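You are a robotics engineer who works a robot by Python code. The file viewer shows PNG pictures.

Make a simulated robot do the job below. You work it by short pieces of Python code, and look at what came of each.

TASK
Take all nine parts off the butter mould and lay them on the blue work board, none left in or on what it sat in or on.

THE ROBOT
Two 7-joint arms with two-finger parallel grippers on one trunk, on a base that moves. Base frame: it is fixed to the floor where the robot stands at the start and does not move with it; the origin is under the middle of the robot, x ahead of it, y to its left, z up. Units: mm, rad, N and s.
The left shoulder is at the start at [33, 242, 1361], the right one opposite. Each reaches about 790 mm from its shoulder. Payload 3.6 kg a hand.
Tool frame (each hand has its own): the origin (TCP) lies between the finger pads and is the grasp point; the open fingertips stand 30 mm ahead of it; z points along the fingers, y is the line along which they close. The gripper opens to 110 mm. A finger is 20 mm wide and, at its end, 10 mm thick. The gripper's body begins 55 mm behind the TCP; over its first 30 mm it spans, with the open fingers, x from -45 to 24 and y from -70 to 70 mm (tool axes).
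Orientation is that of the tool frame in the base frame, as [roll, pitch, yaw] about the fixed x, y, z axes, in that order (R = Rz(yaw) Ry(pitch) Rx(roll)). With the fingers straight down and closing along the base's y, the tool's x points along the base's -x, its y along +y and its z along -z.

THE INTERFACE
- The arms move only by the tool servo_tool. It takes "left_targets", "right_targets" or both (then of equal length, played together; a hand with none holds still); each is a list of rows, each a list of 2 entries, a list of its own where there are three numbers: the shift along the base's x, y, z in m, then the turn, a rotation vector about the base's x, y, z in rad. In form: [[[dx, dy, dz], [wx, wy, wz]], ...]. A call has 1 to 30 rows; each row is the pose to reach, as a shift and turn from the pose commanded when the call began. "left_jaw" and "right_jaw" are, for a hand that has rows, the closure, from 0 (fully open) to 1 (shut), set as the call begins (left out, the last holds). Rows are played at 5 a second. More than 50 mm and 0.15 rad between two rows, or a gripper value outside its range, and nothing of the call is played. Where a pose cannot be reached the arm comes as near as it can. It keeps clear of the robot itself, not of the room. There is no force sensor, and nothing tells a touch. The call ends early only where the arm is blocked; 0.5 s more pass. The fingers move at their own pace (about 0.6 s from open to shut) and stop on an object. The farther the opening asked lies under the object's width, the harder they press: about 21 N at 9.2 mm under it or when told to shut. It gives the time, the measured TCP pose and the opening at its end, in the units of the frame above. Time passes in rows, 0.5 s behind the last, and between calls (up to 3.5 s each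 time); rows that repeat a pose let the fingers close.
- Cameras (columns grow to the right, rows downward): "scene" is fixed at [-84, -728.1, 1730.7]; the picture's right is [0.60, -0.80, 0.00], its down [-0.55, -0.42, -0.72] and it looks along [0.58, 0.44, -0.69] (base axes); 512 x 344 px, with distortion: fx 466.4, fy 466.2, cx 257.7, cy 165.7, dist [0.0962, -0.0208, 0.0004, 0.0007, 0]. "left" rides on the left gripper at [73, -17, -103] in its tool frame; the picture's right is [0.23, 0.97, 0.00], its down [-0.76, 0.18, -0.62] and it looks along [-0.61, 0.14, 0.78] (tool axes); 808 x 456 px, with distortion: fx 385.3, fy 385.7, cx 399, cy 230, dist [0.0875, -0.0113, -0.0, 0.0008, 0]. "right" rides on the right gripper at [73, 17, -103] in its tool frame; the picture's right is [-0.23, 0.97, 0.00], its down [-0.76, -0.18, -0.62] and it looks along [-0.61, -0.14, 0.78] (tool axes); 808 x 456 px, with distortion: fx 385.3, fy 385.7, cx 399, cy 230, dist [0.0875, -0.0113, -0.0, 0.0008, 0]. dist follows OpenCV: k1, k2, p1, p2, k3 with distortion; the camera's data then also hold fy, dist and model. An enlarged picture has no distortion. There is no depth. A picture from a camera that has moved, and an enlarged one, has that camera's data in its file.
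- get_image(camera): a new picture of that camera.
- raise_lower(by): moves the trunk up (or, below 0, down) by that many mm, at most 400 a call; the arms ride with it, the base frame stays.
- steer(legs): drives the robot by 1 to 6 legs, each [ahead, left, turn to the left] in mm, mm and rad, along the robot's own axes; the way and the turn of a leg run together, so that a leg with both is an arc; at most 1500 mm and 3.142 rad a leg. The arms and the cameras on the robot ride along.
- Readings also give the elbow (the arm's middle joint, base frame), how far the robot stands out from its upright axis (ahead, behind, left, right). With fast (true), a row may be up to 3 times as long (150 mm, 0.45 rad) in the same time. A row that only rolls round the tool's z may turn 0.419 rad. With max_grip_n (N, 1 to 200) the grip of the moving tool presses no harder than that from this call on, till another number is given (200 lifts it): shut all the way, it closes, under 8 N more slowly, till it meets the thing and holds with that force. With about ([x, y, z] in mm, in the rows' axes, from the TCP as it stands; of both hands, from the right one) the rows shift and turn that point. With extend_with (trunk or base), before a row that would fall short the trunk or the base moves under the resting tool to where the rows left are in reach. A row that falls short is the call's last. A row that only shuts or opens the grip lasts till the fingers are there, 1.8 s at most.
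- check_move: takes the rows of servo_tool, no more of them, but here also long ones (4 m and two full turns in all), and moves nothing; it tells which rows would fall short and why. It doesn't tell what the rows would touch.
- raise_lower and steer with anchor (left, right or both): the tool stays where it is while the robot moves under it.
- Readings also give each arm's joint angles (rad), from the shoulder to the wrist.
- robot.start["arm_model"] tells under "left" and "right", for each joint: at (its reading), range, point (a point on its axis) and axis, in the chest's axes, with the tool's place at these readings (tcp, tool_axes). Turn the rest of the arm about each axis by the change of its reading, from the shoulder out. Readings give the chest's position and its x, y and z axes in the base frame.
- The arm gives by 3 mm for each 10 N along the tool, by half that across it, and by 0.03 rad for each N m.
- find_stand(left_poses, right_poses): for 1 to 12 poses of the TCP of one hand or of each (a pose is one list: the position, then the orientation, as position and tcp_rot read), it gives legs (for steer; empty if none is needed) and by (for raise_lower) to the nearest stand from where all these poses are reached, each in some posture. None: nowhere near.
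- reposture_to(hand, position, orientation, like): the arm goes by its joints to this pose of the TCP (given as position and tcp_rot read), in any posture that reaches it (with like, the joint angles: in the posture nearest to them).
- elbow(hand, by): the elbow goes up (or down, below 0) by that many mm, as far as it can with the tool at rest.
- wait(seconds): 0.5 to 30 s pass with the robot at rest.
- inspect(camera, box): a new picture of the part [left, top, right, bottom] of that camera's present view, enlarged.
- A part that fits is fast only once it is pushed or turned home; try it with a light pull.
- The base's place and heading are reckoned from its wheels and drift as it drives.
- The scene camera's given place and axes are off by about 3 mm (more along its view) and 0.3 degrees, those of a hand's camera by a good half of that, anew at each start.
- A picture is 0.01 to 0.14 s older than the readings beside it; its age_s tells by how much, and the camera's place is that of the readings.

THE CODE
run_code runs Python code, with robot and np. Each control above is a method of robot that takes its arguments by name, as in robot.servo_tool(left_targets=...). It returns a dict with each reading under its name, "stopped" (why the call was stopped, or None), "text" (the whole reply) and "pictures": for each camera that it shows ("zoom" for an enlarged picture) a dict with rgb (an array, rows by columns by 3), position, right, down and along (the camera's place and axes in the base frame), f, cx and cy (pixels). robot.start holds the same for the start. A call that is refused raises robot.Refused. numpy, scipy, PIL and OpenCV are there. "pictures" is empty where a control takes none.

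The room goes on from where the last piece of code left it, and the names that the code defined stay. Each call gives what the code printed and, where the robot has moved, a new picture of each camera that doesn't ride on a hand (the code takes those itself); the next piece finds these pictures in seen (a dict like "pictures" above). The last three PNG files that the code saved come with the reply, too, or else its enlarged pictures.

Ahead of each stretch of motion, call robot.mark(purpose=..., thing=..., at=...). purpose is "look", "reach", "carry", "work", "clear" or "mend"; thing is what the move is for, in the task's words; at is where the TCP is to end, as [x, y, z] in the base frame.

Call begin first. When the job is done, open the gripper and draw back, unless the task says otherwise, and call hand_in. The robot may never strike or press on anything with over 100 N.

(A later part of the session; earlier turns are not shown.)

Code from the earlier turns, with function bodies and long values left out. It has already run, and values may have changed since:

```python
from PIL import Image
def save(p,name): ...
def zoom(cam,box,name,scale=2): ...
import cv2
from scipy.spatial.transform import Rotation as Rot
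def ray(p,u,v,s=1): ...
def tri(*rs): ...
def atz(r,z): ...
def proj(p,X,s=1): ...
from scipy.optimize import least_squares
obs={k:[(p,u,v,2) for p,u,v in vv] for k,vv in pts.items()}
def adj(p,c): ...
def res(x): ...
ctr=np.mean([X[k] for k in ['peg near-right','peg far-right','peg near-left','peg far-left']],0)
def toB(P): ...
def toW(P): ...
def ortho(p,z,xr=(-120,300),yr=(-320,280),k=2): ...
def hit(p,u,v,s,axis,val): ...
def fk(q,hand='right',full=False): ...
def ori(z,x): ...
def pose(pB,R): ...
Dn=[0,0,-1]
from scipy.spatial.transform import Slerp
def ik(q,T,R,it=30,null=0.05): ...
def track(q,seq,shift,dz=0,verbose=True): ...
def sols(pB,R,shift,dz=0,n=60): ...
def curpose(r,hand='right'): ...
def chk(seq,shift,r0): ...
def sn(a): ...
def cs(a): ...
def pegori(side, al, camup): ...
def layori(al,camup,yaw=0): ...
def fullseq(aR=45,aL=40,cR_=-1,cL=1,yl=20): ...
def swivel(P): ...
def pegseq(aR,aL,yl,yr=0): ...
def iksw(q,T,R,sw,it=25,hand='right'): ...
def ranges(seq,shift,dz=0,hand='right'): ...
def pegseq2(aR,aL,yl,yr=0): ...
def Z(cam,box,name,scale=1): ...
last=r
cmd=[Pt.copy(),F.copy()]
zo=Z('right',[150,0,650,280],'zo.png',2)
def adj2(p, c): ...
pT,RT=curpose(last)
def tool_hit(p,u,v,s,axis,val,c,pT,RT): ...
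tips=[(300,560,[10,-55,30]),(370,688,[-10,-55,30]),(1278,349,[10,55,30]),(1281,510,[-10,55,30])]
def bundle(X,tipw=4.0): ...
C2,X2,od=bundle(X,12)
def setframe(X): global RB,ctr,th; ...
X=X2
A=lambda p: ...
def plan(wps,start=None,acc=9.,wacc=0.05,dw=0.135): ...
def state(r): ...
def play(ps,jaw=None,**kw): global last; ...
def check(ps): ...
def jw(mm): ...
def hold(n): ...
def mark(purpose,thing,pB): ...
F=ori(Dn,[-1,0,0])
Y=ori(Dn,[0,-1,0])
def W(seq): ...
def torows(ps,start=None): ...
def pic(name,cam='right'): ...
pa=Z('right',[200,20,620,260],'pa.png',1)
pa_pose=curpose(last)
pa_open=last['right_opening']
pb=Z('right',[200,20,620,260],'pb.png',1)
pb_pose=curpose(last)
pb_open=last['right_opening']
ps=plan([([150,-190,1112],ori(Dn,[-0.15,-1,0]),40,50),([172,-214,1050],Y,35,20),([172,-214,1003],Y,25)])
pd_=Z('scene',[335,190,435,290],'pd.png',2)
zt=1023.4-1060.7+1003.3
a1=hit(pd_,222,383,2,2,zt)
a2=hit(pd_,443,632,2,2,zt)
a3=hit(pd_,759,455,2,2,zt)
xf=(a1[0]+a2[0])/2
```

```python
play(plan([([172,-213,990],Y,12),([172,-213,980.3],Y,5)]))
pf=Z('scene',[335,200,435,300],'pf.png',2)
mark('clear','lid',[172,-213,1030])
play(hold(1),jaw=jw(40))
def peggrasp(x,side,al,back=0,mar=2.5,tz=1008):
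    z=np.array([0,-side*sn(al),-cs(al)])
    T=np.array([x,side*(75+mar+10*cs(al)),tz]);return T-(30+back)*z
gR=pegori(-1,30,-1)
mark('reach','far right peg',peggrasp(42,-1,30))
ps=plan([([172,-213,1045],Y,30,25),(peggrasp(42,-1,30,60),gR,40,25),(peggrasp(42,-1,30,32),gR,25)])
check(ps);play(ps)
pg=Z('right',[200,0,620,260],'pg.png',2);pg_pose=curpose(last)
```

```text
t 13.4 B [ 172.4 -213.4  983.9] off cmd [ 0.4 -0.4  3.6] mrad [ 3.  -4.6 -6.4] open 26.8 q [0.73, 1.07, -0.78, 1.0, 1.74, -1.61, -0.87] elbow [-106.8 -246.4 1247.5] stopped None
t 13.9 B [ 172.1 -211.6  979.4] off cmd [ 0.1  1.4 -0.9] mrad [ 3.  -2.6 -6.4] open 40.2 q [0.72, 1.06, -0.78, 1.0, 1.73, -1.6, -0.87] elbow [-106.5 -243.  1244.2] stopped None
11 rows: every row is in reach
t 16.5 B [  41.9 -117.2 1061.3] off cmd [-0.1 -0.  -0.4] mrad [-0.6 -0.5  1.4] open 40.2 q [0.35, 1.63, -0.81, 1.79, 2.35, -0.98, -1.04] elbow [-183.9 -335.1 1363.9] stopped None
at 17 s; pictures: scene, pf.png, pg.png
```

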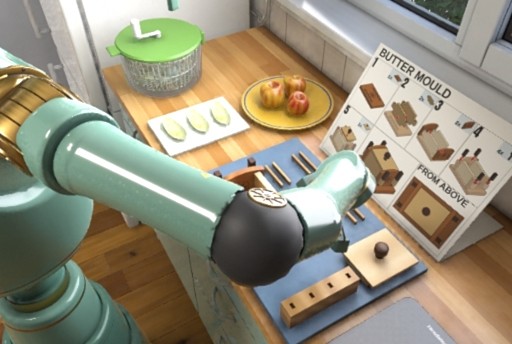

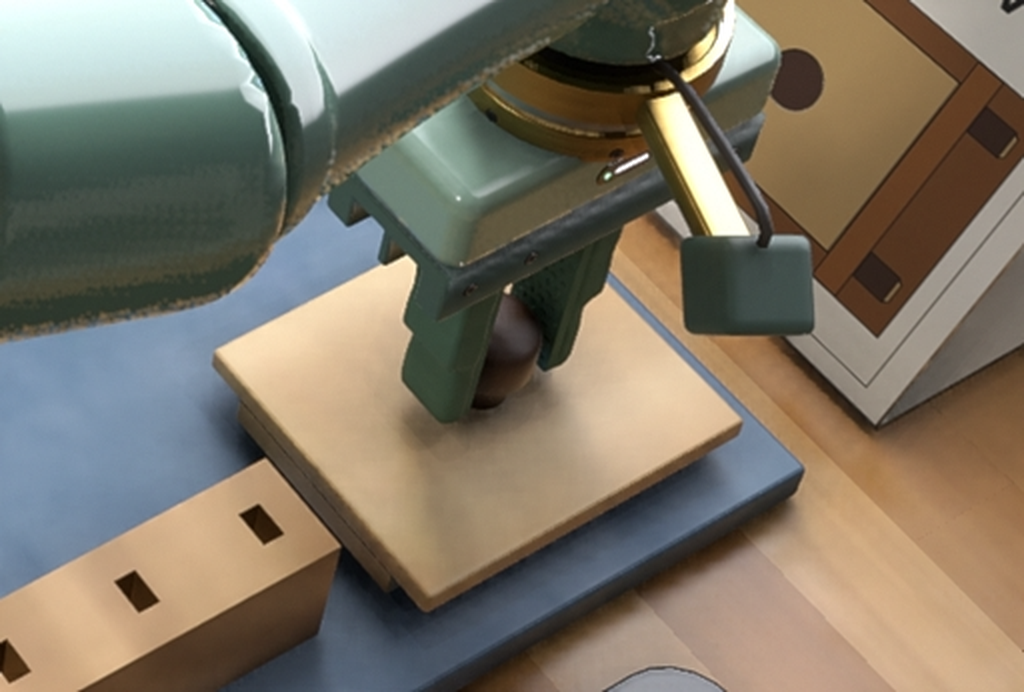

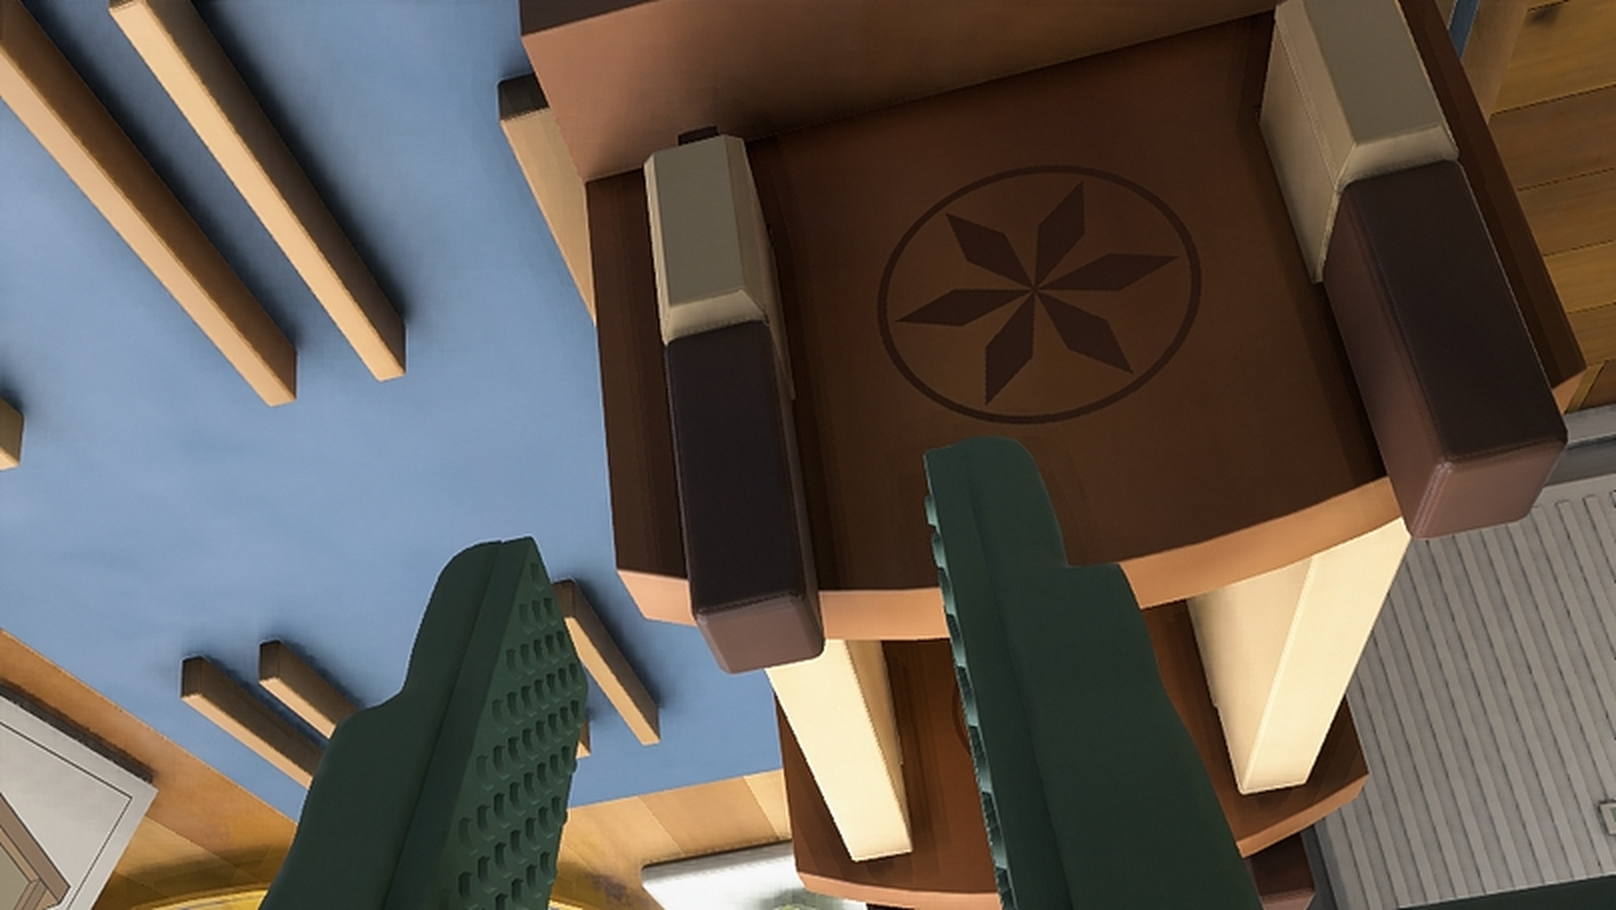

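```python
def addobs(p,d,s=2):
    for k,uv in d.items():
        print(k,'pred',proj(A(p),X[k],s)[0],'seen',uv);obs[k].append((p,uv[0],uv[1],s))
addobs(pg,{'peg far-right':(765,633),'peg near-right':(1487,490),'endR far top out':(617,569),'endR near top out':(1586,366),'railRN1 l far':(381,381),'railRN2 l far':(273,406)})
tipobs=[(zo,u,v,2,np.array([t[0]*0.97,np.sign(t[1])*56.3,30.]),pT,RT) for u,v,t in tips]
C2,X,od=bundle(X,8);setframe(X)
print('board z',toB(X['base nr bot'])[2],'rail z',toB(X['railRN1 l far'])[2])
print('cmd in B',toB(cmd[0]))
print('peg top',[hit(pg,u,v,2,2,ctr[2]) for u,v in[(697,610),(812,592),(824,655),(728,674)]])
print('head bottom',[hit(pg,u,v,2,1,-91) for u,v in[(667,343),(770,320)]])
print('tenon end',[hit(pg,u,v,2,1,-96) for u,v in[(655,155),(722,135),(745,290),(672,306)]])
print('shaft tip',[hit(pg,u,v,2,1,-87) for u,v in[(679,135),(717,125)]])
print('side tops',[hit(pg,u,v,2,2,1015.6) for u,v in[(854,861),(912,852),(1243,794),(1308,781)]])
print('end bottom',hit(pg,586,182,2,1,-74))
```

```text
peg far-right pred [780.4 651.5] seen (765, 633)
peg near-right pred [1508.2  509.2] seen (1487, 490)
endR far top out pred [639.7 584.7] seen (617, 569)
endR near top out pred [1607.3  384.8] seen (1586, 366)
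railRN1 l far pred [392.4 387.6] seen (381, 381)
railRN2 l far pred [284.  412.5] seen (273, 406)
scene [-1.2 -0.9 -3.1] mrad [6.9 2.2 4. ]
right [ 2.4 -0.1  2. ] mrad [0.8 0.9 0.5]
left [ 1.1 -0.5  0.3] mrad [-1.2 -0.7  1.5]
odo [ 0.  -0.1] -0.5455854614911916 rms 0.5173878388239912
frame [ 444.4 -319.5 1033.5] -23.219606074048237
board z 926.0216717267735 rail z 937.6651818255024
cmd in B [  41.  -117.9 1061.7]
peg top [array([  48.2,  -92.6, 1033.5]), array([  34.8,  -91.5, 1033.5]), array([  35.9,  -75.7, 1033.5]), array([  48.4,  -75.6, 1033.5])]
head bottom [array([ 48.7, -91. , 993.1]), array([ 35.2, -91. , 993.2])]
tenon end [array([ 46.7, -96. , 966.6]), array([ 37.5, -96. , 966.1]), array([ 37.2, -96. , 992.1]), array([ 46.6, -96. , 992. ])]
shaft tip [array([ 44.7, -87. , 954.1]), array([ 39.1, -87. , 954. ])]
side tops [array([  48.4,   54.9, 1015.6]), array([  35.6,   55.6, 1015.6]), array([ -34.9,   55.3, 1015.6]), array([ -48. ,   54.2, 1015.6])]
end bottom [ 62.1 -74.  944.2]
at 17 s; pictures: none, as the robot has not moved
```

```python
ZP=ctr[2];ZB=ZP-107.2
def peggrasp(x,side,al,back=0,mar=2.5):
    z=np.array([0,-side*sn(al),-cs(al)])
    T=np.array([x,side*(75+mar+10*cs(al)),ZP-27.5]);return T-(30+back)*z
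gR=pegori(-1,30,-1);G=peggrasp(41.8,-1,30,0,3.0)
play(plan([(G,gR,12)]))
play(hold(1),jaw=1)
ph=Z('right',[250,20,550,240],'ph.png',2);ph_pose=curpose(last)
mark('work','far right peg',G+[0,0,56])
play(plan([(G+[0,0,12],gR,5)]))
pi_=Z('right',[250,20,550,240],'pi.png',2);pi_pose=curpose(last)
```

```text
t 17.8 B [  41.5 -101.4 1032.5] off cmd [-0.3  0.2  0.5] mrad [-0.6 -2.2 -1.2] open 40.2 q [0.34, 1.53, -0.81, 1.77, 2.24, -0.96, -0.99] elbow [-178.4 -329.4 1333.5] stopped None
t 18.4 B [  42.2 -101.6 1032.5] off cmd [0.4 0.1 0.5] mrad [-0.6 -2.2 -1.2] open 13.3 q [0.34, 1.53, -0.81, 1.77, 2.24, -0.96, -0.99] elbow [-178.8 -329.7 1335.4] stopped None
t 19.3 B [  40.9 -100.1 1044.4] off cmd [-0.9  1.6  0.4] mrad [-0.6 -2.2 -1.2] open 13.2 q [0.34, 1.56, -0.8, 1.79, 2.26, -0.97, -0.97] elbow [-177.  -328.6 1343.1] stopped None
at 19 s; pictures: scene, ph.png, pi.png
```

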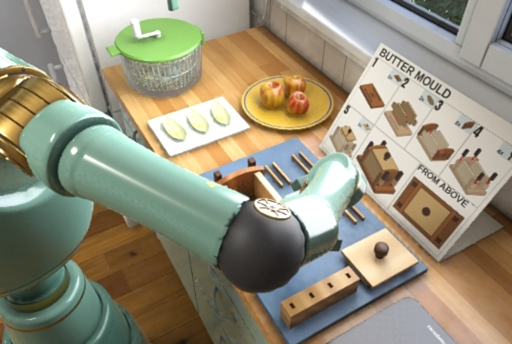

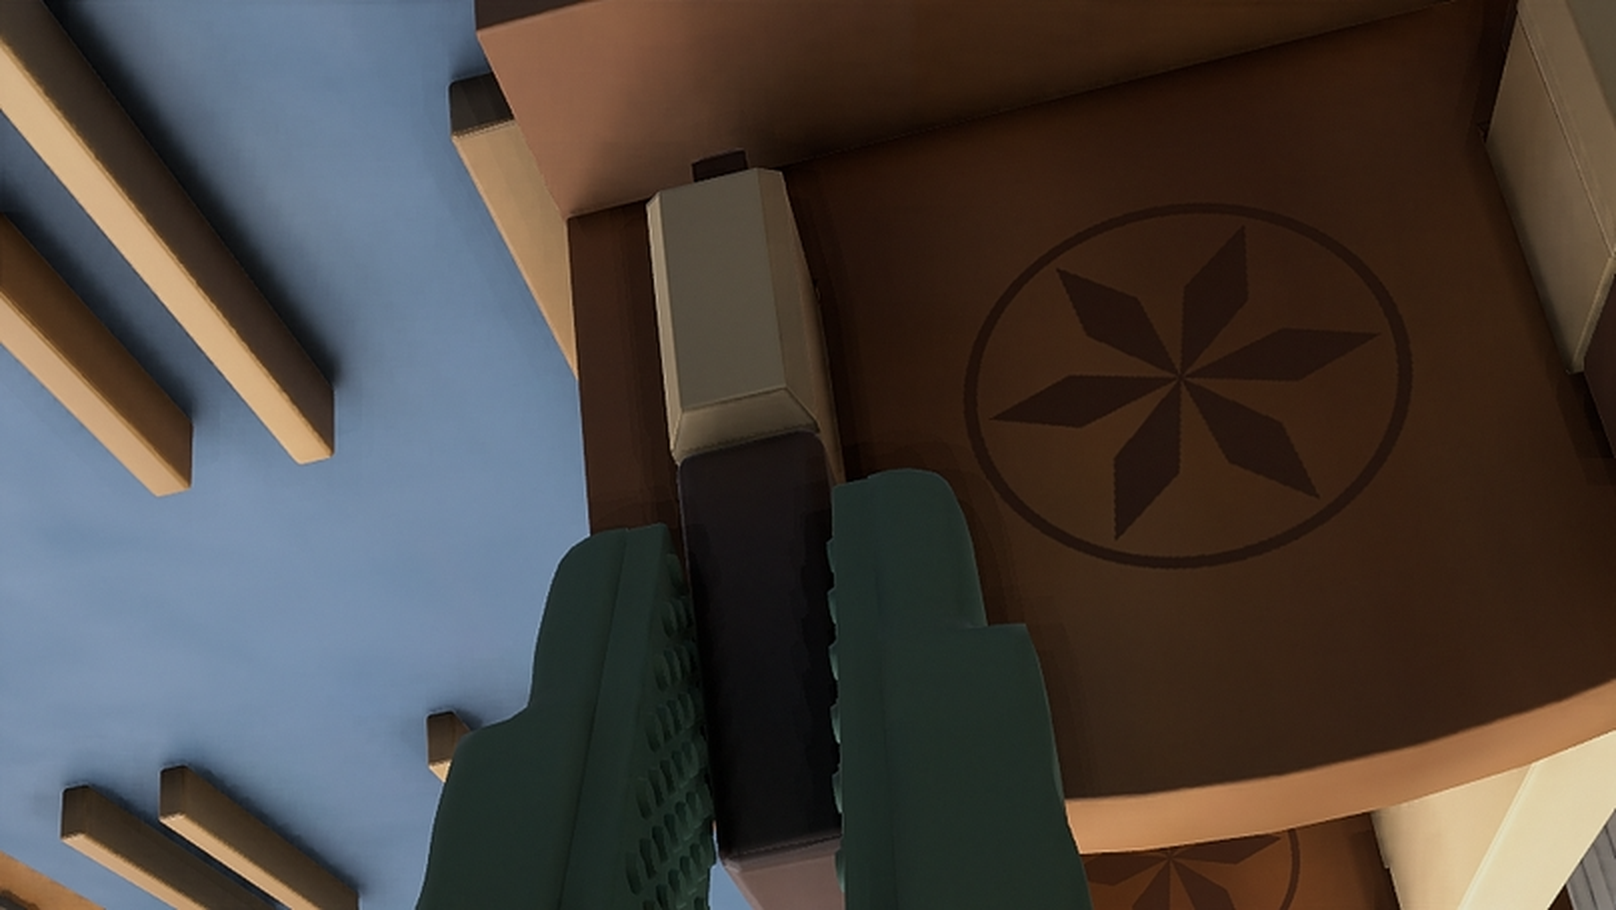

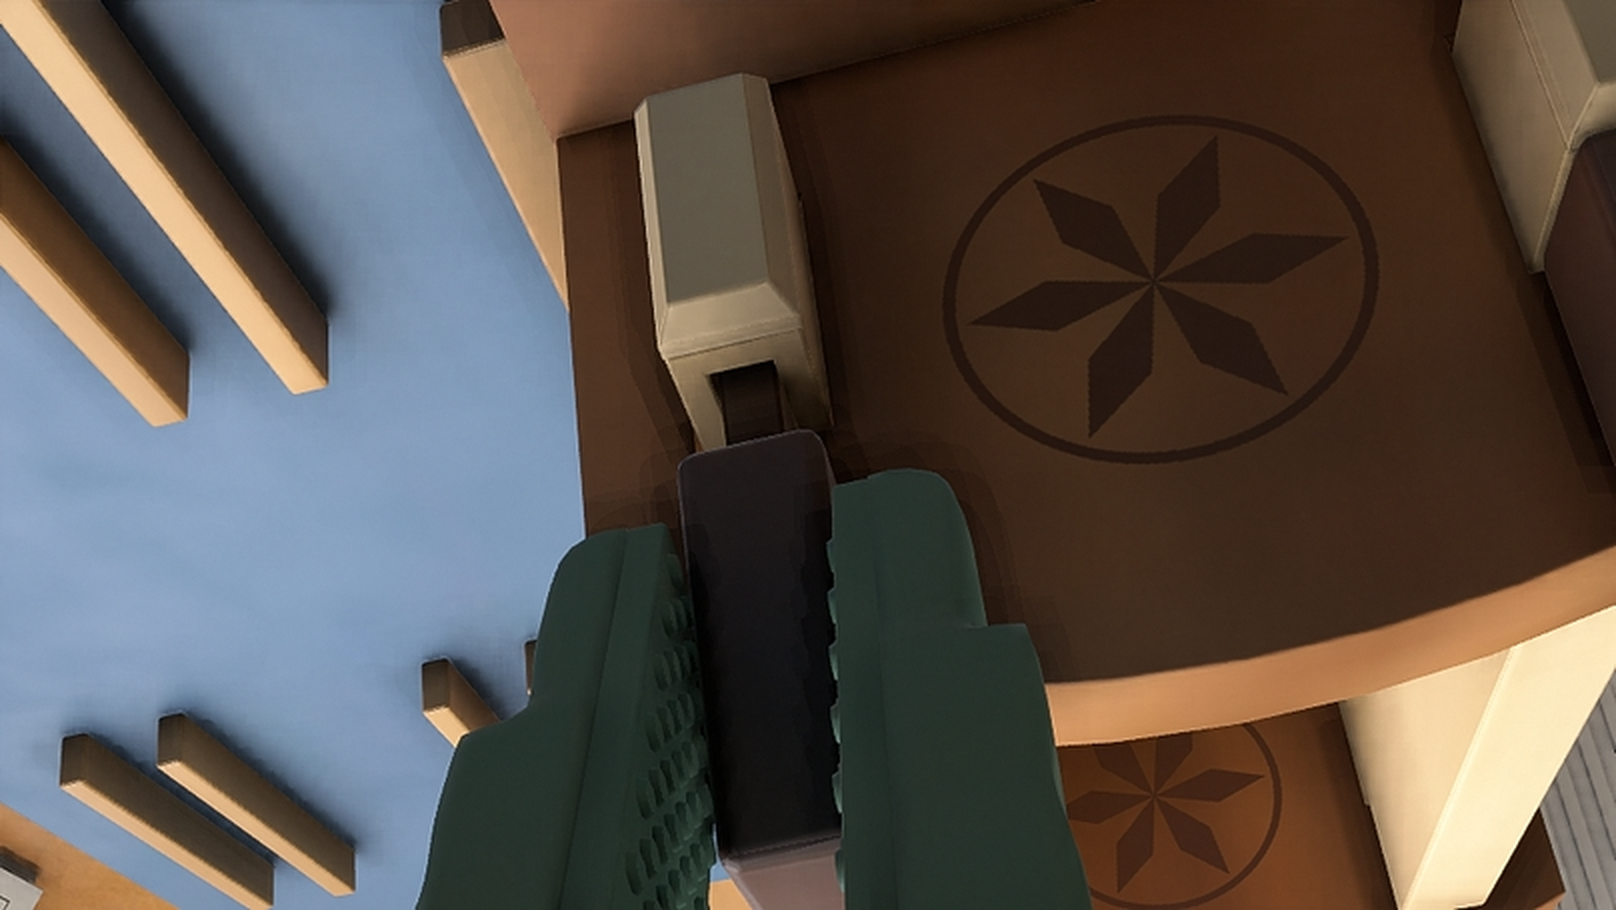

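```python
def boxpts(lo_,hi_,step=6):
    g=[np.linspace(a,b,max(2,int(np.ceil((b-a)/step))+1)) for a,b in zip(lo_,hi_)]
    P=np.array(np.meshgrid(*g,indexing='ij')).reshape(3,-1).T
    return P[((P==lo_)|(P==hi_)).any(1)]
def handpts(op):
    o=op/2;P=[]
    for s in (1,-1):
        for z0,z1,t in ((12,30,11.5),(-10,12,16),(-55,-10,22)):
            P.append(boxpts(np.array([-10,o,z0]),np.array([10,o+t,z1]),5)*[1,s,1])
    P+=[boxpts(np.array([-45,-70,-85]),np.array([24,70,-55]),12),boxpts(np.array([-45,-70,-120]),np.array([40,70,-85]),14),boxpts(np.array([51,-7,-128]),np.array([98,41,-82]),14)]
    a=np.linspace(0,2*np.pi,20)
    P+=[np.c_[48*np.cos(a),48*np.sin(a),a*0+z] for z in range(-240,-110,20)]
    return np.vstack(P)
def bx(x0,x1,y0,y1,z0,z1):return (np.array([min(x0,x1),min(y0,y1),ZB+z0]),np.array([max(x0,x1),max(y0,y1),ZB+z1]))
env={'counter':bx(-110,500,-700,800,-900,-10),'handles':bx(-135,-100,-700,800,-900,-60),'board':bx(-81,246,-275,203,-10,0),'base':bx(-62,62,-100,100,0,17),'cleatx':bx(-72,72,-80,80,0,10),'cleaty':bx(-38,38,-109,109,0,10),
 'rack':bx(-66,89,-246,-213,0,44),'lid':bx(113,231,-262,-164,0,18),'knob':bx(158,186,-227,-199,0,57),'sheet':bx(274,500,-275,160,-10,10),'dish':bx(-100,90,245,440,-10,30)}
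for k in range(1,12):env['sheet%d'%k]=bx(274+(k-1)*7,500,-275,160,0,k*25)
for s,n in ((-1,'R'),(1,'L')):
    env['end'+n]=bx(-62,62,s*60,s*74,17,95);env['end'+n+'top']=bx(-45,45,s*60,s*74,17,103)
    for x,m in ((42,'far'),(-42,'near')):env['peg'+m+n]=bx(x-6.7,x+6.7,s*75,s*91,67,107)
for x,m in ((42,'far'),(-42,'near')):
    env['side'+m]=bx(x-6.8,x+6.8,-60,60,17,87);env['side'+m+'tenon']=bx(x-6.8,x+6.8,-96,96,37,67)
for x in (111.5,133.3,191,212.8):
    for y in (-75,100):env['rail%d_%d'%(x,y)]=bx(x-2.7,x+2.7,y-40,y+40,0,11.3)
def drop(*pre):
    for k in [k for k in env if any(k.startswith(p) for p in pre)]:del env[k]
def clear(ps,op,held=None,thr=12,skip=()):
    H=handpts(op);allp=[(cmd[0],cmd[1])]+list(ps);out={}
    for nm,Pn in (('hand',H),('part',held)):
        if Pn is None:continue
        for i,(p,R) in enumerate(allp):
            Q=toB(Pn@R.T+p)
            for k,(l,h) in env.items():
                if any(k.startswith(s) for s in skip):continue
                D=np.maximum(l-Q,Q-h);d=(np.linalg.norm(np.maximum(D,0),axis=1)+np.minimum(D.max(1),0)).min()
                if d<thr:out.setdefault((nm,k),[]).append((i,round(float(d),1)))
    for k,v in out.items():print('  near',k,v)
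def intool(PB,pB,R):return (toW(PB)-toW(pB))@R
def pegpts(x,s):return np.vstack([boxpts(*bx(x-6.7,x+6.7,s*75,s*91,67,107),4),boxpts(*bx(x-2.8,x+2.8,s*77.5,s*87.5,27,67),4)])
held=intool(pegpts(42,-1),G,gR);drop('pegfarR')
lR=layori(30,-1,0);hL=abs(G[1])-75.3
def slerp(Ra,Rb,s):return Slerp([0,1],Rot.from_matrix([Ra,Rb]))(s).as_matrix()
Lp=np.array([-63,-140,ZB+hL])
ps=plan([(G+[0,0,62],gR,18,12),([10,-150,ZP+55],slerp(gR,lR,0.35),35,30),(Lp+[0,-5,55],lR,35,20),(Lp+[0,0,9],lR,18)])
clear(ps,13.3,held);check(ps)
```

```text
near ('hand', 'endR') [(0, 4.3), (1, 7.1)]
  near ('hand', 'endRtop') [(0, 4.0), (1, 4.0), (2, 11.2)]
  near ('hand', 'board') [(23, 11.7)]
  near ('part', 'endR') [(0, 1.0), (1, 1.0), (2, 1.3), (3, 3.5), (4, 8.4)]
  near ('part', 'endRtop') [(0, 1.0), (1, 1.0), (2, 1.0), (3, 3.5), (4, 8.1)]
  near ('part', 'sidefartenon') [(0, -6.8), (1, -6.8), (2, -6.8), (3, 6.1)]
  near ('part', 'board') [(23, 8.7)]
23 rows: every row is in reach
at 19 s; pictures: scene
```

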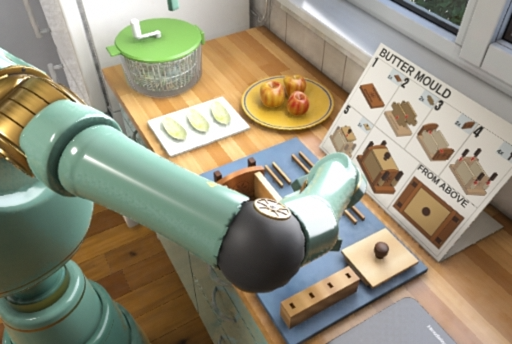

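```python
mark('carry','far right peg',Lp)
play(ps)
pj=pic('pj.png');pj_pose=curpose(last)
pk=Z('scene',[235,235,335,320],'pk.png',2)
```

```text
t 24.3 B [ -64.4 -140.5  963.2] off cmd [-1.4 -0.5  1.6] mrad [-3.3 -4.8  0.5] open 13.3 q [0.14, 1.39, -1.49, 2.18, -0.31, -1.63, -0.33] elbow [-197.4 -328.  1274.6] stopped None
at 24 s; pictures: scene, pj.png, pk.png
```

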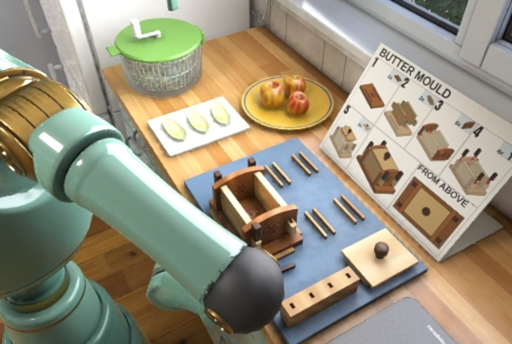

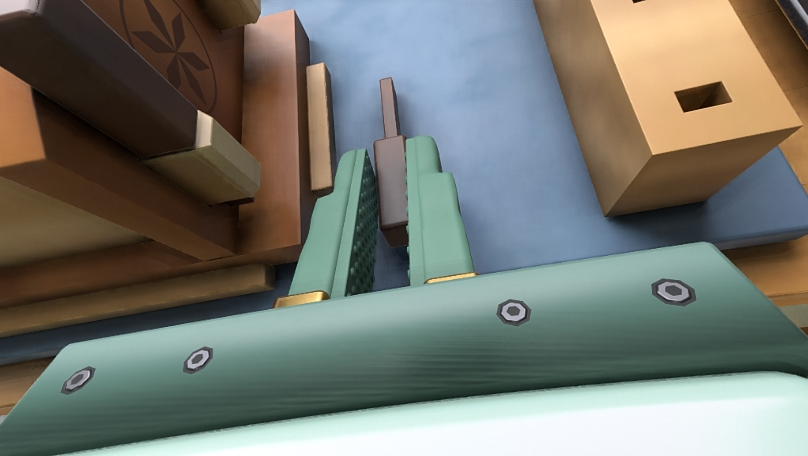

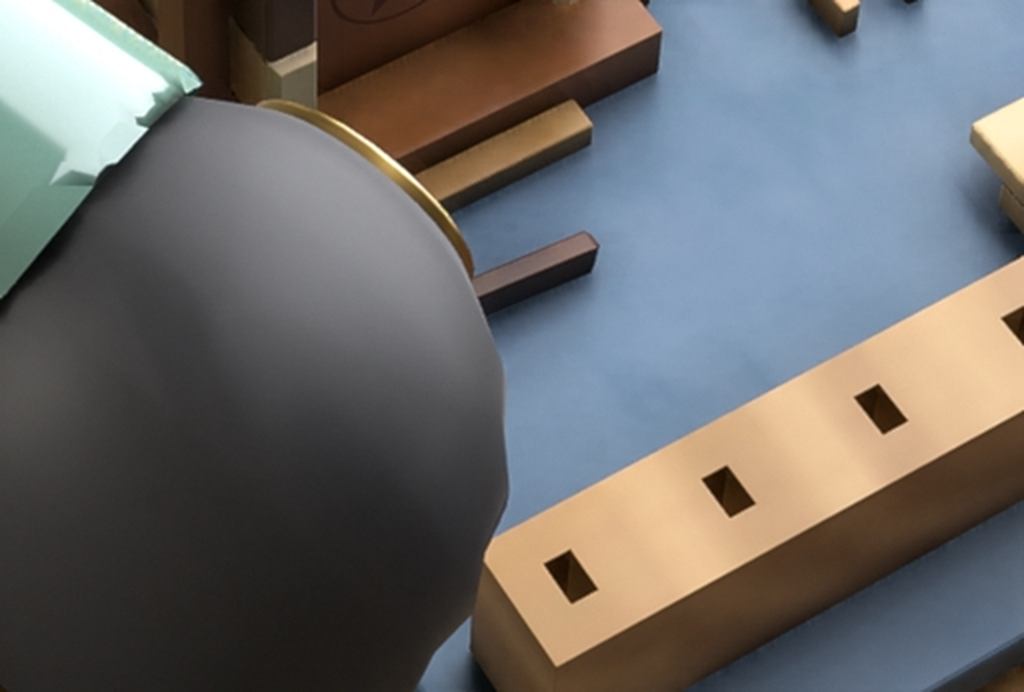

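```python
def localfit(p,pairs,s=1,rot=False):
    P=np.array([a for a,b in pairs],float)+[0,0,ZB];U=np.array([b for a,b in pairs],float)
    def f(x):
        Q=(P-P.mean(0))@Rot.from_rotvec(x[3:]).as_matrix().T+P.mean(0)+x[:3]
        return np.r_[(proj(A(p),toW(Q),s)-U).ravel()/s,x[3:]/(0.005 if rot else 1e-5)]
    r=least_squares(f,np.zeros(6),x_scale=[1,1,1,.01,.01,.01],loss='soft_l1');print('local shift',r.x[:3],'mrad',r.x[3:]*1000,'res px',r.fun[:-3]);return r.x
for k in ['rack nl top','rack nr top','rack nl bot','hole1','base nr top','endR near top out']:print(k,toB(X[k])-[0,0,ZB])
x=localfit(pj,[([-66,-213.3,44],(652,155)),([-66,-246.3,44],(802,127)),([-66,-213.3,0],(606,217)),([-52,-229.8,44],(703,96)),([-62,-100,17],(301,243)),([62,-100,17],(295,9)),([-62,-74,87.7],(46,160))],rot=True)
```

```text
rack nl top [ -66.1 -214.2   42.8]
rack nr top [ -66.  -247.3   43.1]
rack nl bot [ -66.3 -214.8   -0.3]
hole1 [ -52.1 -230.8   44.1]
base nr top [ -62.4 -100.    17.2]
endR near top out [-61.8 -74.1  87.8]
local shift [0.9 1.2 0.2] mrad [ 1.3 -3.8 -2.3] res px [ 0.  -0.2  0.9 -1.6 -3.   0.1 -0.5  1.9  0.8  0.4  0.1  0.1 -0.1 -0.2]
at 24 s; pictures: none, as the robot has not moved
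```

```python
play(plan([(Lp+[0,0,-0.8],lR,5)]))
pl=Z('right',[290,50,500,270],'pl.png',1)
mark('clear','far right peg',Lp+[-5,0,40])
play(hold(1),jaw=jw(28))
pm=Z('right',[290,50,500,270],'pm.png',1)
env['lie1']=bx(-65,16,-147,-133,0,16)
G=peggrasp(-42,-1,30,0,3.0)
mark('reach','near right peg',G)
ps=plan([(Lp+[-6,0,35],lR,20,15),(peggrasp(-42,-1,30,62),gR,35,20),(peggrasp(-42,-1,30,30,3.0),gR,25)])
clear(ps,28);check(ps)
```

```text
t 25.2 B [ -64.4 -138.8  954. ] off cmd [-1.4  1.2  2.2] mrad [-2.8 -1.8  1.4] open 13.3 q [0.13, 1.36, -1.49, 2.15, -0.32, -1.62, -0.32] elbow [-197.1 -323.8 1267.1] stopped None
t 25.8 B [ -64.4 -140.6  953.1] off cmd [-1.4 -0.6  1.3] mrad [-2.8 -1.8  1.4] open 28.3 q [0.13, 1.36, -1.49, 2.15, -0.32, -1.62, -0.32] elbow [-197.1 -323.8 1267.1] stopped None
  near ('hand', 'counter') [(0, 11.9)]
  near ('hand', 'board') [(0, 1.9), (1, 6.2)]
  near ('hand', 'base') [(0, 10.0), (1, 10.0)]
  near ('hand', 'cleaty') [(0, 5.5), (1, 6.0)]
  near ('hand', 'lie1') [(0, 7.0), (1, 7.0), (2, 7.6)]
  near ('hand', 'pegnearR') [(20, 11.2), (21, 8.4)]
21 rows: every row is in reach
at 26 s; pictures: scene, pl.png, pm.png
```

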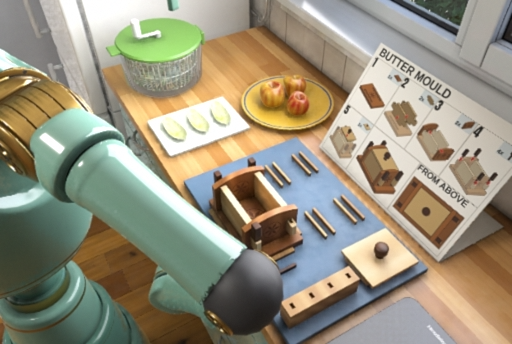

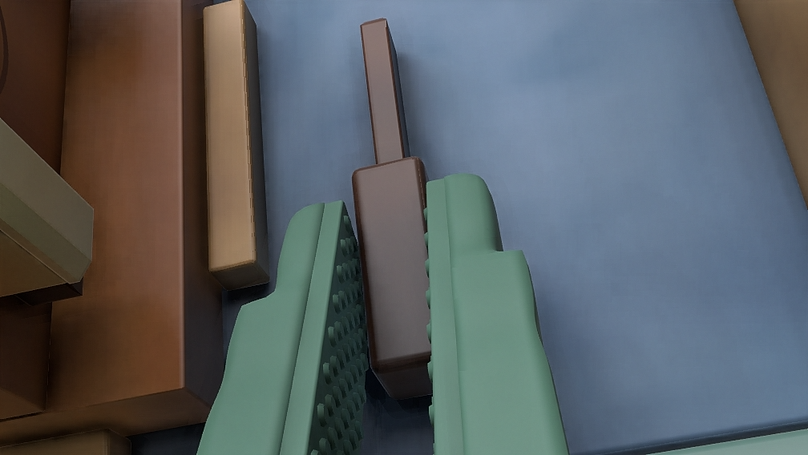

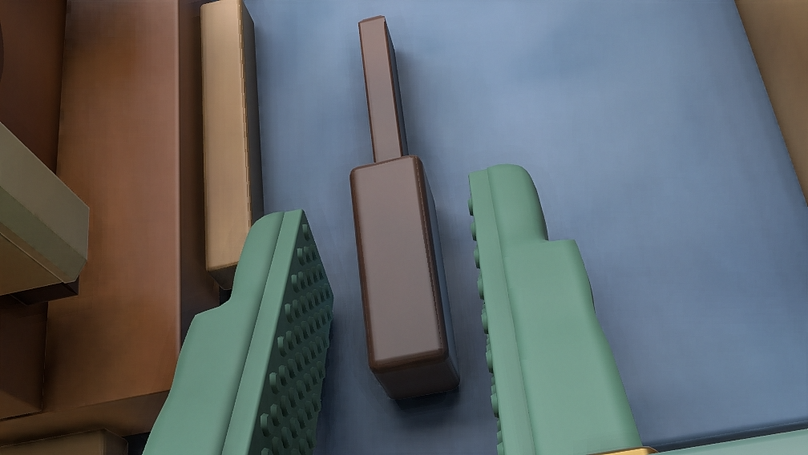

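```python
play(ps)
pn=Z('right',[200,0,620,260],'pn.png',2)
def overlay(p,boxes,name,s=2,src=None):
    im=np.array(Image.fromarray(p['rgb']).resize((p['rgb'].shape[1]*s,p['rgb'].shape[0]*s),Image.LANCZOS))
    for l,h in boxes:
        c=np.array([[x,y,z] for x in(l[0],h[0]) for y in(l[1],h[1]) for z in(l[2],h[2])])
        if ((toW(c)-p['position'])@p['along']).min()<20:continue
        uv=proj(A(p),toW(c),s)
        for i in range(8):
            for b in(1,2,4):
                if not i&b:cv2.line(im,tuple(np.round(uv[i]).astype(int).tolist()),tuple(np.round(uv[i|b]).astype(int).tolist()),(255,0,0),1)
    Image.fromarray(im).save(name)
overlay(pn,[env['pegnearR'],bx(-62,62,-74,-60,17,87.7)],'pn.png')
```

```text
t 30.4 B [ -41.9 -117.1 1058.5] off cmd [ 0.1 -0.4  0.6] mrad [-0.6  1.4 -6.1] open 28.3 q [0.41, 1.84, -1.1, 2.09, 2.31, -0.66, -1.17] elbow [-211.4 -343.2 1419.5] stopped None
at 30 s; pictures: scene, pn.png
```

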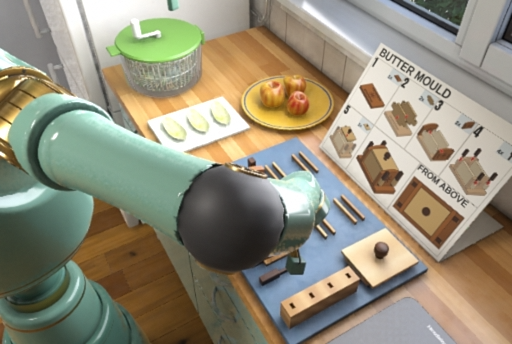

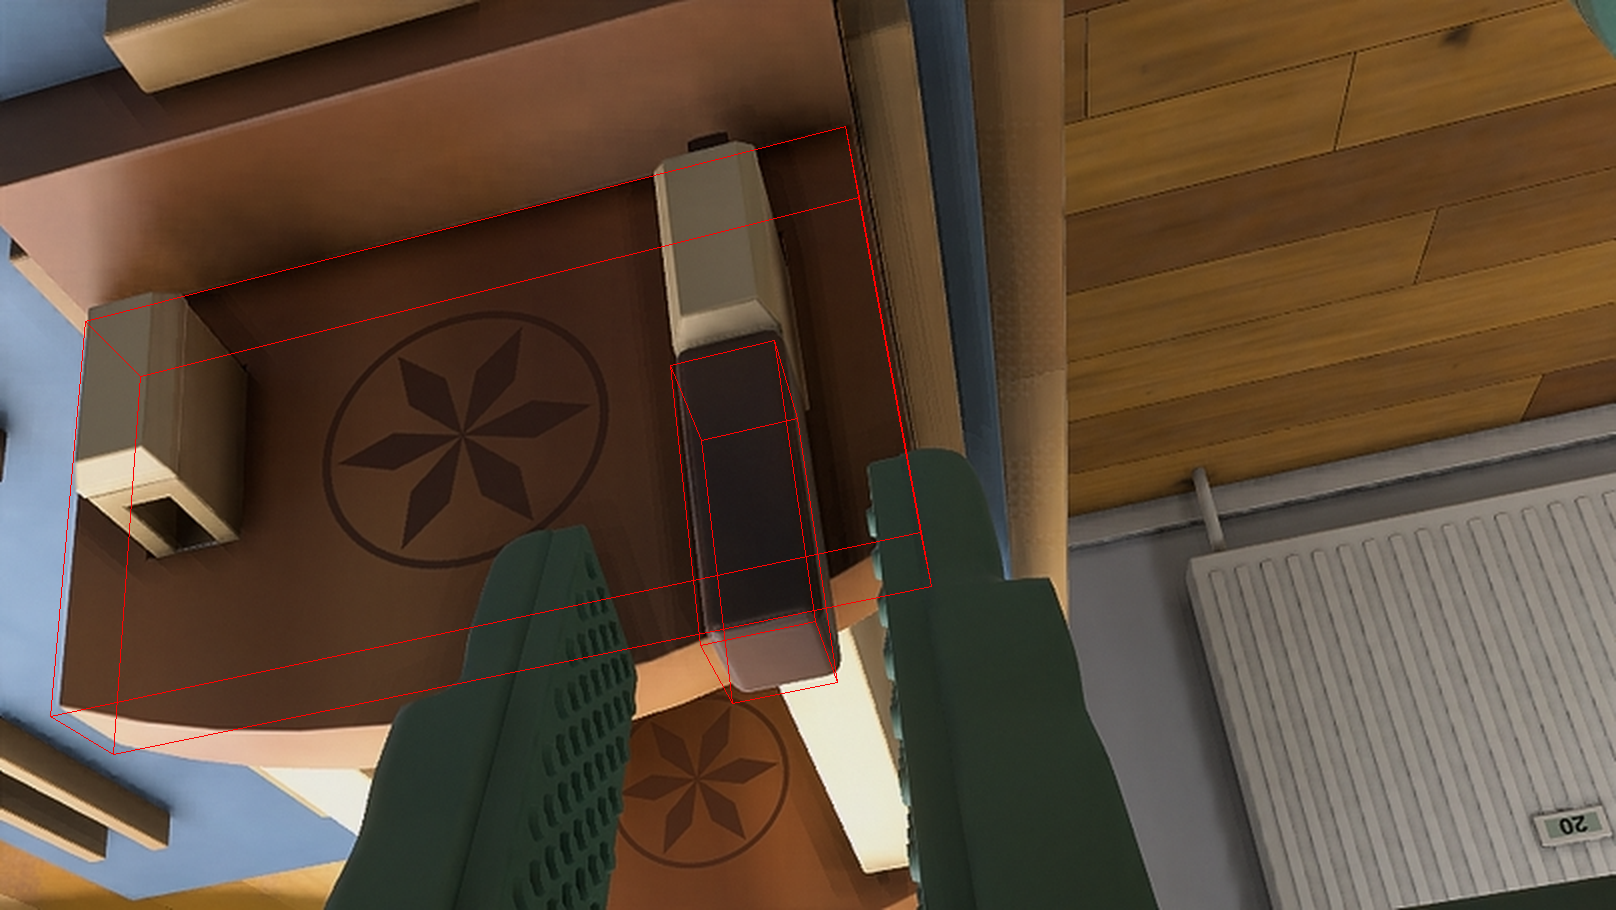

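```python
G=peggrasp(-42.4,-1,30,0,3.2)
play(plan([(G,gR,12)]))
play(hold(1),jaw=1)
po=Z('right',[250,20,550,240],'po.png',1)
held=intool(pegpts(-42.4,-1),G,gR);drop('pegnearR')
hL=abs(G[1])-75.3
Lp=np.array([-63,-178,ZB+hL])
ps=plan([(G+[0,0,14],gR,9),(G+[0,0,62],gR,18,12),([-45,-160,ZP+55],slerp(gR,lR,0.35),35,30),(Lp+[0,5,55],lR,35,20),(Lp+[0,0,9],lR,18),(Lp+[0,0,-0.5],lR,5)])
clear(ps,13.3,held);check(ps)
```

```text
t 31.4 B [ -42.5 -102.  1032.6] off cmd [-0.1 -0.1  0.6] mrad [-0.6  1.4 -2.1] open 28.3 q [0.36, 1.75, -1.08, 2.08, 2.18, -0.61, -1.09] elbow [-198.9 -338.9 1395.3] stopped None
t 32.0 B [ -42.7 -101.9 1032.3] off cmd [-0.3 -0.   0.3] mrad [-0.6  0.4 -2.7] open 13.6 q [0.36, 1.75, -1.08, 2.08, 2.17, -0.61, -1.08] elbow [-198.9 -338.9 1395.3] stopped None
  near ('hand', 'endR') [(0, 4.2), (1, 4.2), (2, 4.9)]
  near ('hand', 'endRtop') [(0, 4.2), (1, 4.2), (2, 4.2), (3, 7.7)]
  near ('hand', 'sideneartenon') [(0, 7.7), (1, 11.9)]
  near ('hand', 'rack') [(23, 9.3), (24, 7.1), (25, 6.4), (26, 6.4)]
  near ('hand', 'board') [(24, 10.7), (25, 5.8), (26, 2.4)]
  near ('hand', 'lie1') [(24, 9.1), (25, 8.4), (26, 8.3)]
  near ('part', 'base') [(0, 10.0)]
  near ('part', 'endR') [(0, 1.0), (1, 1.0), (2, 1.0), (3, 1.0), (4, 3.5), (5, 6.2)]
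  near ('part', 'endRtop') [(0, 1.0), (1, 1.0), (2, 1.0), (3, 1.0), (4, 3.5), (5, 6.1)]
  near ('part', 'sideneartenon') [(0, -6.4), (1, -6.4), (2, -6.4), (3, -6.4), (4, 2.0)]
  near ('part', 'board') [(24, 7.5), (25, 2.6), (26, -0.8)]
  near ('part', 'counter') [(26, 9.2)]
26 rows: every row is in reach
at 32 s; pictures: scene, po.png
```

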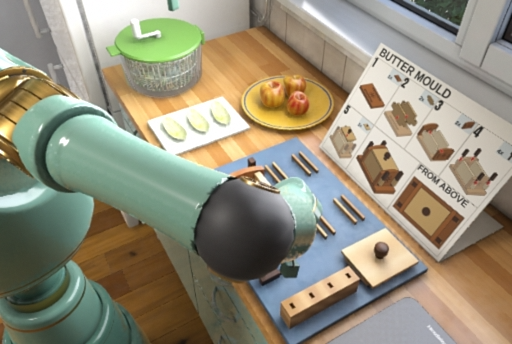

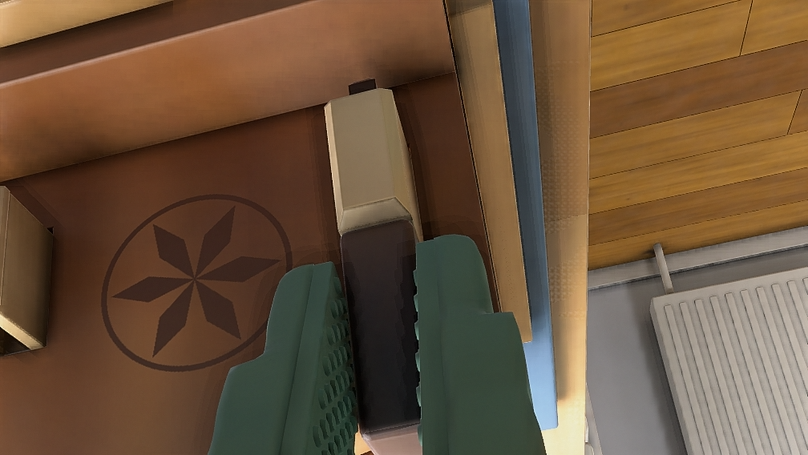

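```python
print([tool_hit(pb,u,v,1,0,10,C2['right'],*pb_pose) for u,v in[(433,214),(470,207),(492,225),(506,277),(531,277),(543,310),(549,350),(585,454)]])
print([tool_hit(pb,u,v,1,0,10,C2['right'],*pb_pose) for u,v in[(288,247),(250,254),(222,331),(189,344),(148,454)]],pb_open)
print([tool_hit(pj,u,v,1,0,10,C2['right'],*pj_pose) for u,v in[(473,273),(478,274),(292,293),(275,298)]])
```

```text
[array([10. , 14.4, 28.5]), array([10. , 21.3, 28.1]), array([10. , 24.3, 19.2]), array([10. , 24.4,  1. ]), array([10. , 28. , -0.5]), array([ 10. ,  28.3, -10. ]), array([ 10. ,  27.4, -19.6]), array([ 10. ,  27.9, -39.9])]
[array([ 10. , -13.5,  27.9]), array([ 10. , -21.2,  28.4]), array([ 10. , -22.1,   2.1]), array([ 10. , -27.5,   0.1]), array([ 10. , -27.7, -26.1])] 26.8
[array([ 10. ,  18.8, -41.8]), array([ 10. ,  19.7, -42.4]), array([ 10. , -23.3, -38.8]), array([ 10. , -27.4, -39.4])]
at 32 s; pictures: none, as the robot has not moved
```

```python
def handpts(op):
    o=op/2;P=[]
    for s in (1,-1):
        for z0,z1,t in ((0,30,11),(-39,0,15),(-55,-39,22)):
            P.append(boxpts(np.array([-10,o,z0]),np.array([10,o+t,z1]),5)*[1,s,1])
    P+=[boxpts(np.array([-45,-70,-85]),np.array([24,70,-55]),12),boxpts(np.array([-45,-70,-120]),np.array([40,70,-85]),14),boxpts(np.array([51,-7,-128]),np.array([98,41,-82]),14)]
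    a=np.linspace(0,2*np.pi,20)
    P+=[np.c_[48*np.cos(a),48*np.sin(a),a*0+z] for z in range(-240,-110,20)]
    return np.vstack(P)
Lp=np.array([-63,-177,ZB+hL])
ps=plan([(G+[0,0,14],gR,9),(G+[0,0,64],gR,18,12),([-45,-160,ZP+55],slerp(gR,lR,0.35),35,30),(Lp+[0,3,55],lR,35,20),(Lp+[0,0,9],lR,18),(Lp+[0,0,-0.5],lR,5)])
clear(ps[-3:],27,thr=9)
if 'every' in check(ps):
    mark('carry','near right peg',Lp)
    play(ps)
    pq=Z('right',[250,30,560,270],'pq.png',1)
```

```text
near ('hand', 'endR') [(0, 4.2)]
  near ('hand', 'endRtop') [(0, 4.2)]
  near ('hand', 'rack') [(1, 7.5), (2, 7.5), (3, 7.5)]
  near ('hand', 'lie1') [(1, 5.5), (2, 5.5), (3, 3.6)]
  near ('hand', 'board') [(2, 5.9), (3, 2.4)]
26 rows: every row is in reach
t 37.5 B [ -64.8 -176.5  952.8] off cmd [-1.8  0.5  0.5] mrad [ 1.8 -0.8  0.4] open 13.6 q [0.3, 1.43, -1.71, 2.1, -0.37, -1.58, -0.2] elbow [-189.3 -328.4 1290.7] stopped None
at 38 s; pictures: scene, pq.png
```

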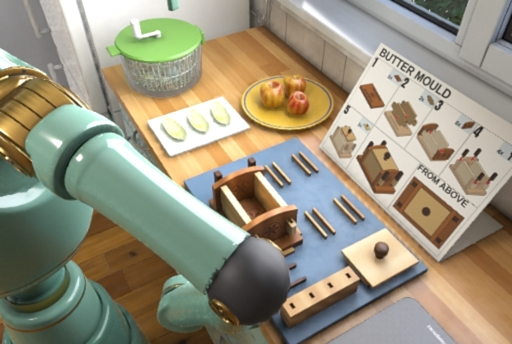

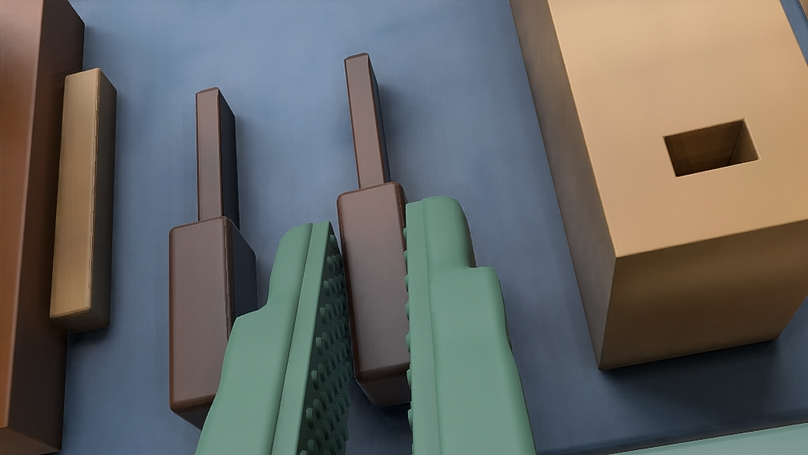

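```python
mark('clear','near right peg',Lp+[-5,0,40])
play(hold(1),jaw=jw(27))
env['lie2']=bx(-65,16,-184,-170,0,16)
Xp=ori(Dn,[1,0,0])
for aL,yl in ((20,0),(20,12),(15,10)):
    gL=pegori(1,aL,-1);lL=layori(aL,-1,yl)
    G=peggrasp(42,1,aL,0,3.0);G2=peggrasp(-42,1,aL,0,3.0)
    wp=[(Lp+[-4,0,40],lR,22,18),([-35,-120,ZP+70],slerp(lR,Xp,0.6),40,40),([20,20,ZP+90],slerp(Xp,gL,0.45),45,40),(peggrasp(42,1,aL,62),gL,40,20),(peggrasp(42,1,aL,32,3.0),gL,25)]
    ps=plan(wp);print(aL,yl,len(ps))
    print('  ',end='');check(W([(w[0],w[1]) for w in wp]+[(G,gL),(G+[0,0,62],gL),([-10,160,ZP+55],slerp(gL,lL,0.4)),([-63,175,ZB+80],lL),([-63,175,ZB+22],lL),([-68,175,ZB+60],lL),(peggrasp(-42,1,aL,62),gL),(G2,gL),(G2+[0,0,62],gL),([-63,140,ZB+80],lL),([-63,140,ZB+22],lL)]))
clear(ps,27)
```

```text
t 38.1 B [ -64.6 -176.7  952.4] off cmd [-1.6  0.3  0.1] mrad [ 1.3  1.2 -0.5] open 27.2 q [0.3, 1.43, -1.71, 2.1, -0.37, -1.58, -0.2] elbow [-189.3 -328.4 1290.7] stopped None
20 0 23
  16 rows: right hand would fall short: row 2, 3 (row 2: joint 4 at its end (1 is at the shoulder); short by 61.0 mm and 0.279 rad; another posture of the arm reaches the last pose; with extend_with the robot looks for a place from which the rows are in reach)
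20 12 23
  16 rows: right hand would fall short: row 2, 3 (row 2: joint 4 at its end (1 is at the shoulder); short by 61.0 mm and 0.279 rad; another posture of the arm reaches the last pose; with extend_with the robot looks for a place from which the rows are in reach)
15 10 23
  16 rows: right hand would fall short: row 2, 3 (row 2: joint 4 at its end (1 is at the shoulder); short by 61.0 mm and 0.279 rad; another posture of the arm reaches the last pose; with extend_with the robot looks for a place from which the rows are in reach)
  near ('hand', 'board') [(0, 2.4), (1, 6.8)]
  near ('hand', 'rack') [(0, 7.5), (1, 7.5), (2, 7.5)]
  near ('hand', 'lie1') [(0, 3.6), (1, 5.5), (2, 6.7)]
  near ('hand', 'lie2') [(0, 6.5), (1, 6.5), (2, 7.6)]
  near ('hand', 'pegfarL') [(22, 11.5), (23, 8.4)]
at 38 s; pictures: scene
```

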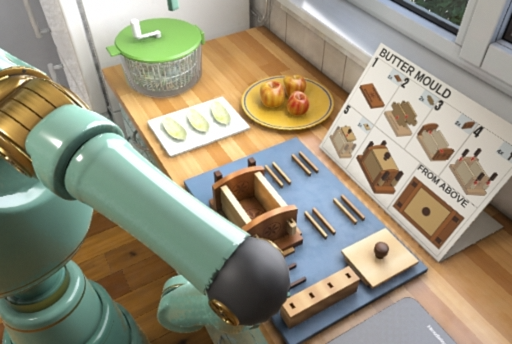

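```python
aL,yl=20,0
gL=pegori(1,aL,-1);lL=layori(aL,-1,yl)
G=peggrasp(42,1,aL,0,3.0);G2=peggrasp(-42,1,aL,0,3.0)
wp=[(Lp+[0,0,38],lR,22,18),([20,-150,ZP+50],slerp(lR,Xp,0.8),40,40),([55,20,ZP+75],slerp(Xp,gL,0.4),45,40),(peggrasp(42,1,aL,62),gL,40,20),(peggrasp(42,1,aL,32,3.0),gL,25)]
ps=plan(wp);clear(ps,27,thr=20);check(ps)
check(W([(w[0],w[1]) for w in wp]+[(G,gL),(G+[0,0,62],gL),([-10,160,ZP+55],slerp(gL,lL,0.4)),([-63,175,ZB+80],lL),([-63,175,ZB+22],lL),([-68,175,ZB+60],lL),(peggrasp(-42,1,aL,62),gL),(G2,gL),(G2+[0,0,62],gL),([-63,140,ZB+80],lL),([-63,140,ZB+22],lL)]))
```

```text
near ('hand', 'counter') [(0, 12.4), (1, 16.7)]
  near ('hand', 'board') [(0, 2.4), (1, 6.7), (2, 19.6)]
  near ('hand', 'rack') [(0, 7.5), (1, 7.5), (2, 7.5), (3, 12.4), (4, 19.1)]
  near ('hand', 'lie1') [(0, 3.6), (1, 5.5), (2, 6.6)]
  near ('hand', 'lie2') [(0, 6.5), (1, 6.5), (2, 7.4)]
  near ('hand', 'pegfarL') [(23, 11.6), (24, 8.6)]
  near ('hand', 'endLtop') [(24, 18.1)]
24 rows: every row is in reach
16 rows: every row is in reach
at 38 s; pictures: scene
```

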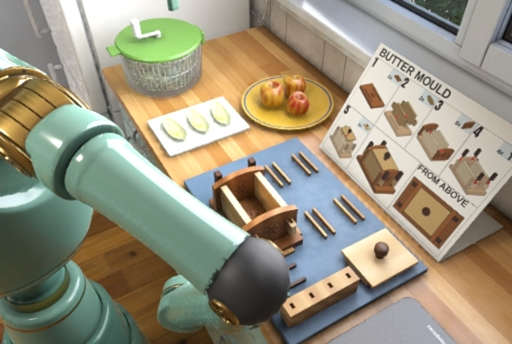

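```python
mark('reach','far left peg',G)
play(ps)
pr=Z('right',[200,0,620,260],'pr.png',2)
overlay(pr,[env['pegfarL'],env['pegnearL'],bx(-62,62,60,74,17,87.7)],'pr.png')
```

```text
t 43.3 B [  43.   108.  1064.4] off cmd [ 1.  -0.6  0.2] mrad [-2.9 -0.6  2.7] open 27.2 q [1.18, 0.63, -1.35, 1.67, 2.12, -2.46, -2.37] elbow [ -35.6 -105.7 1257.1] stopped None
at 43 s; pictures: scene, pr.png
```

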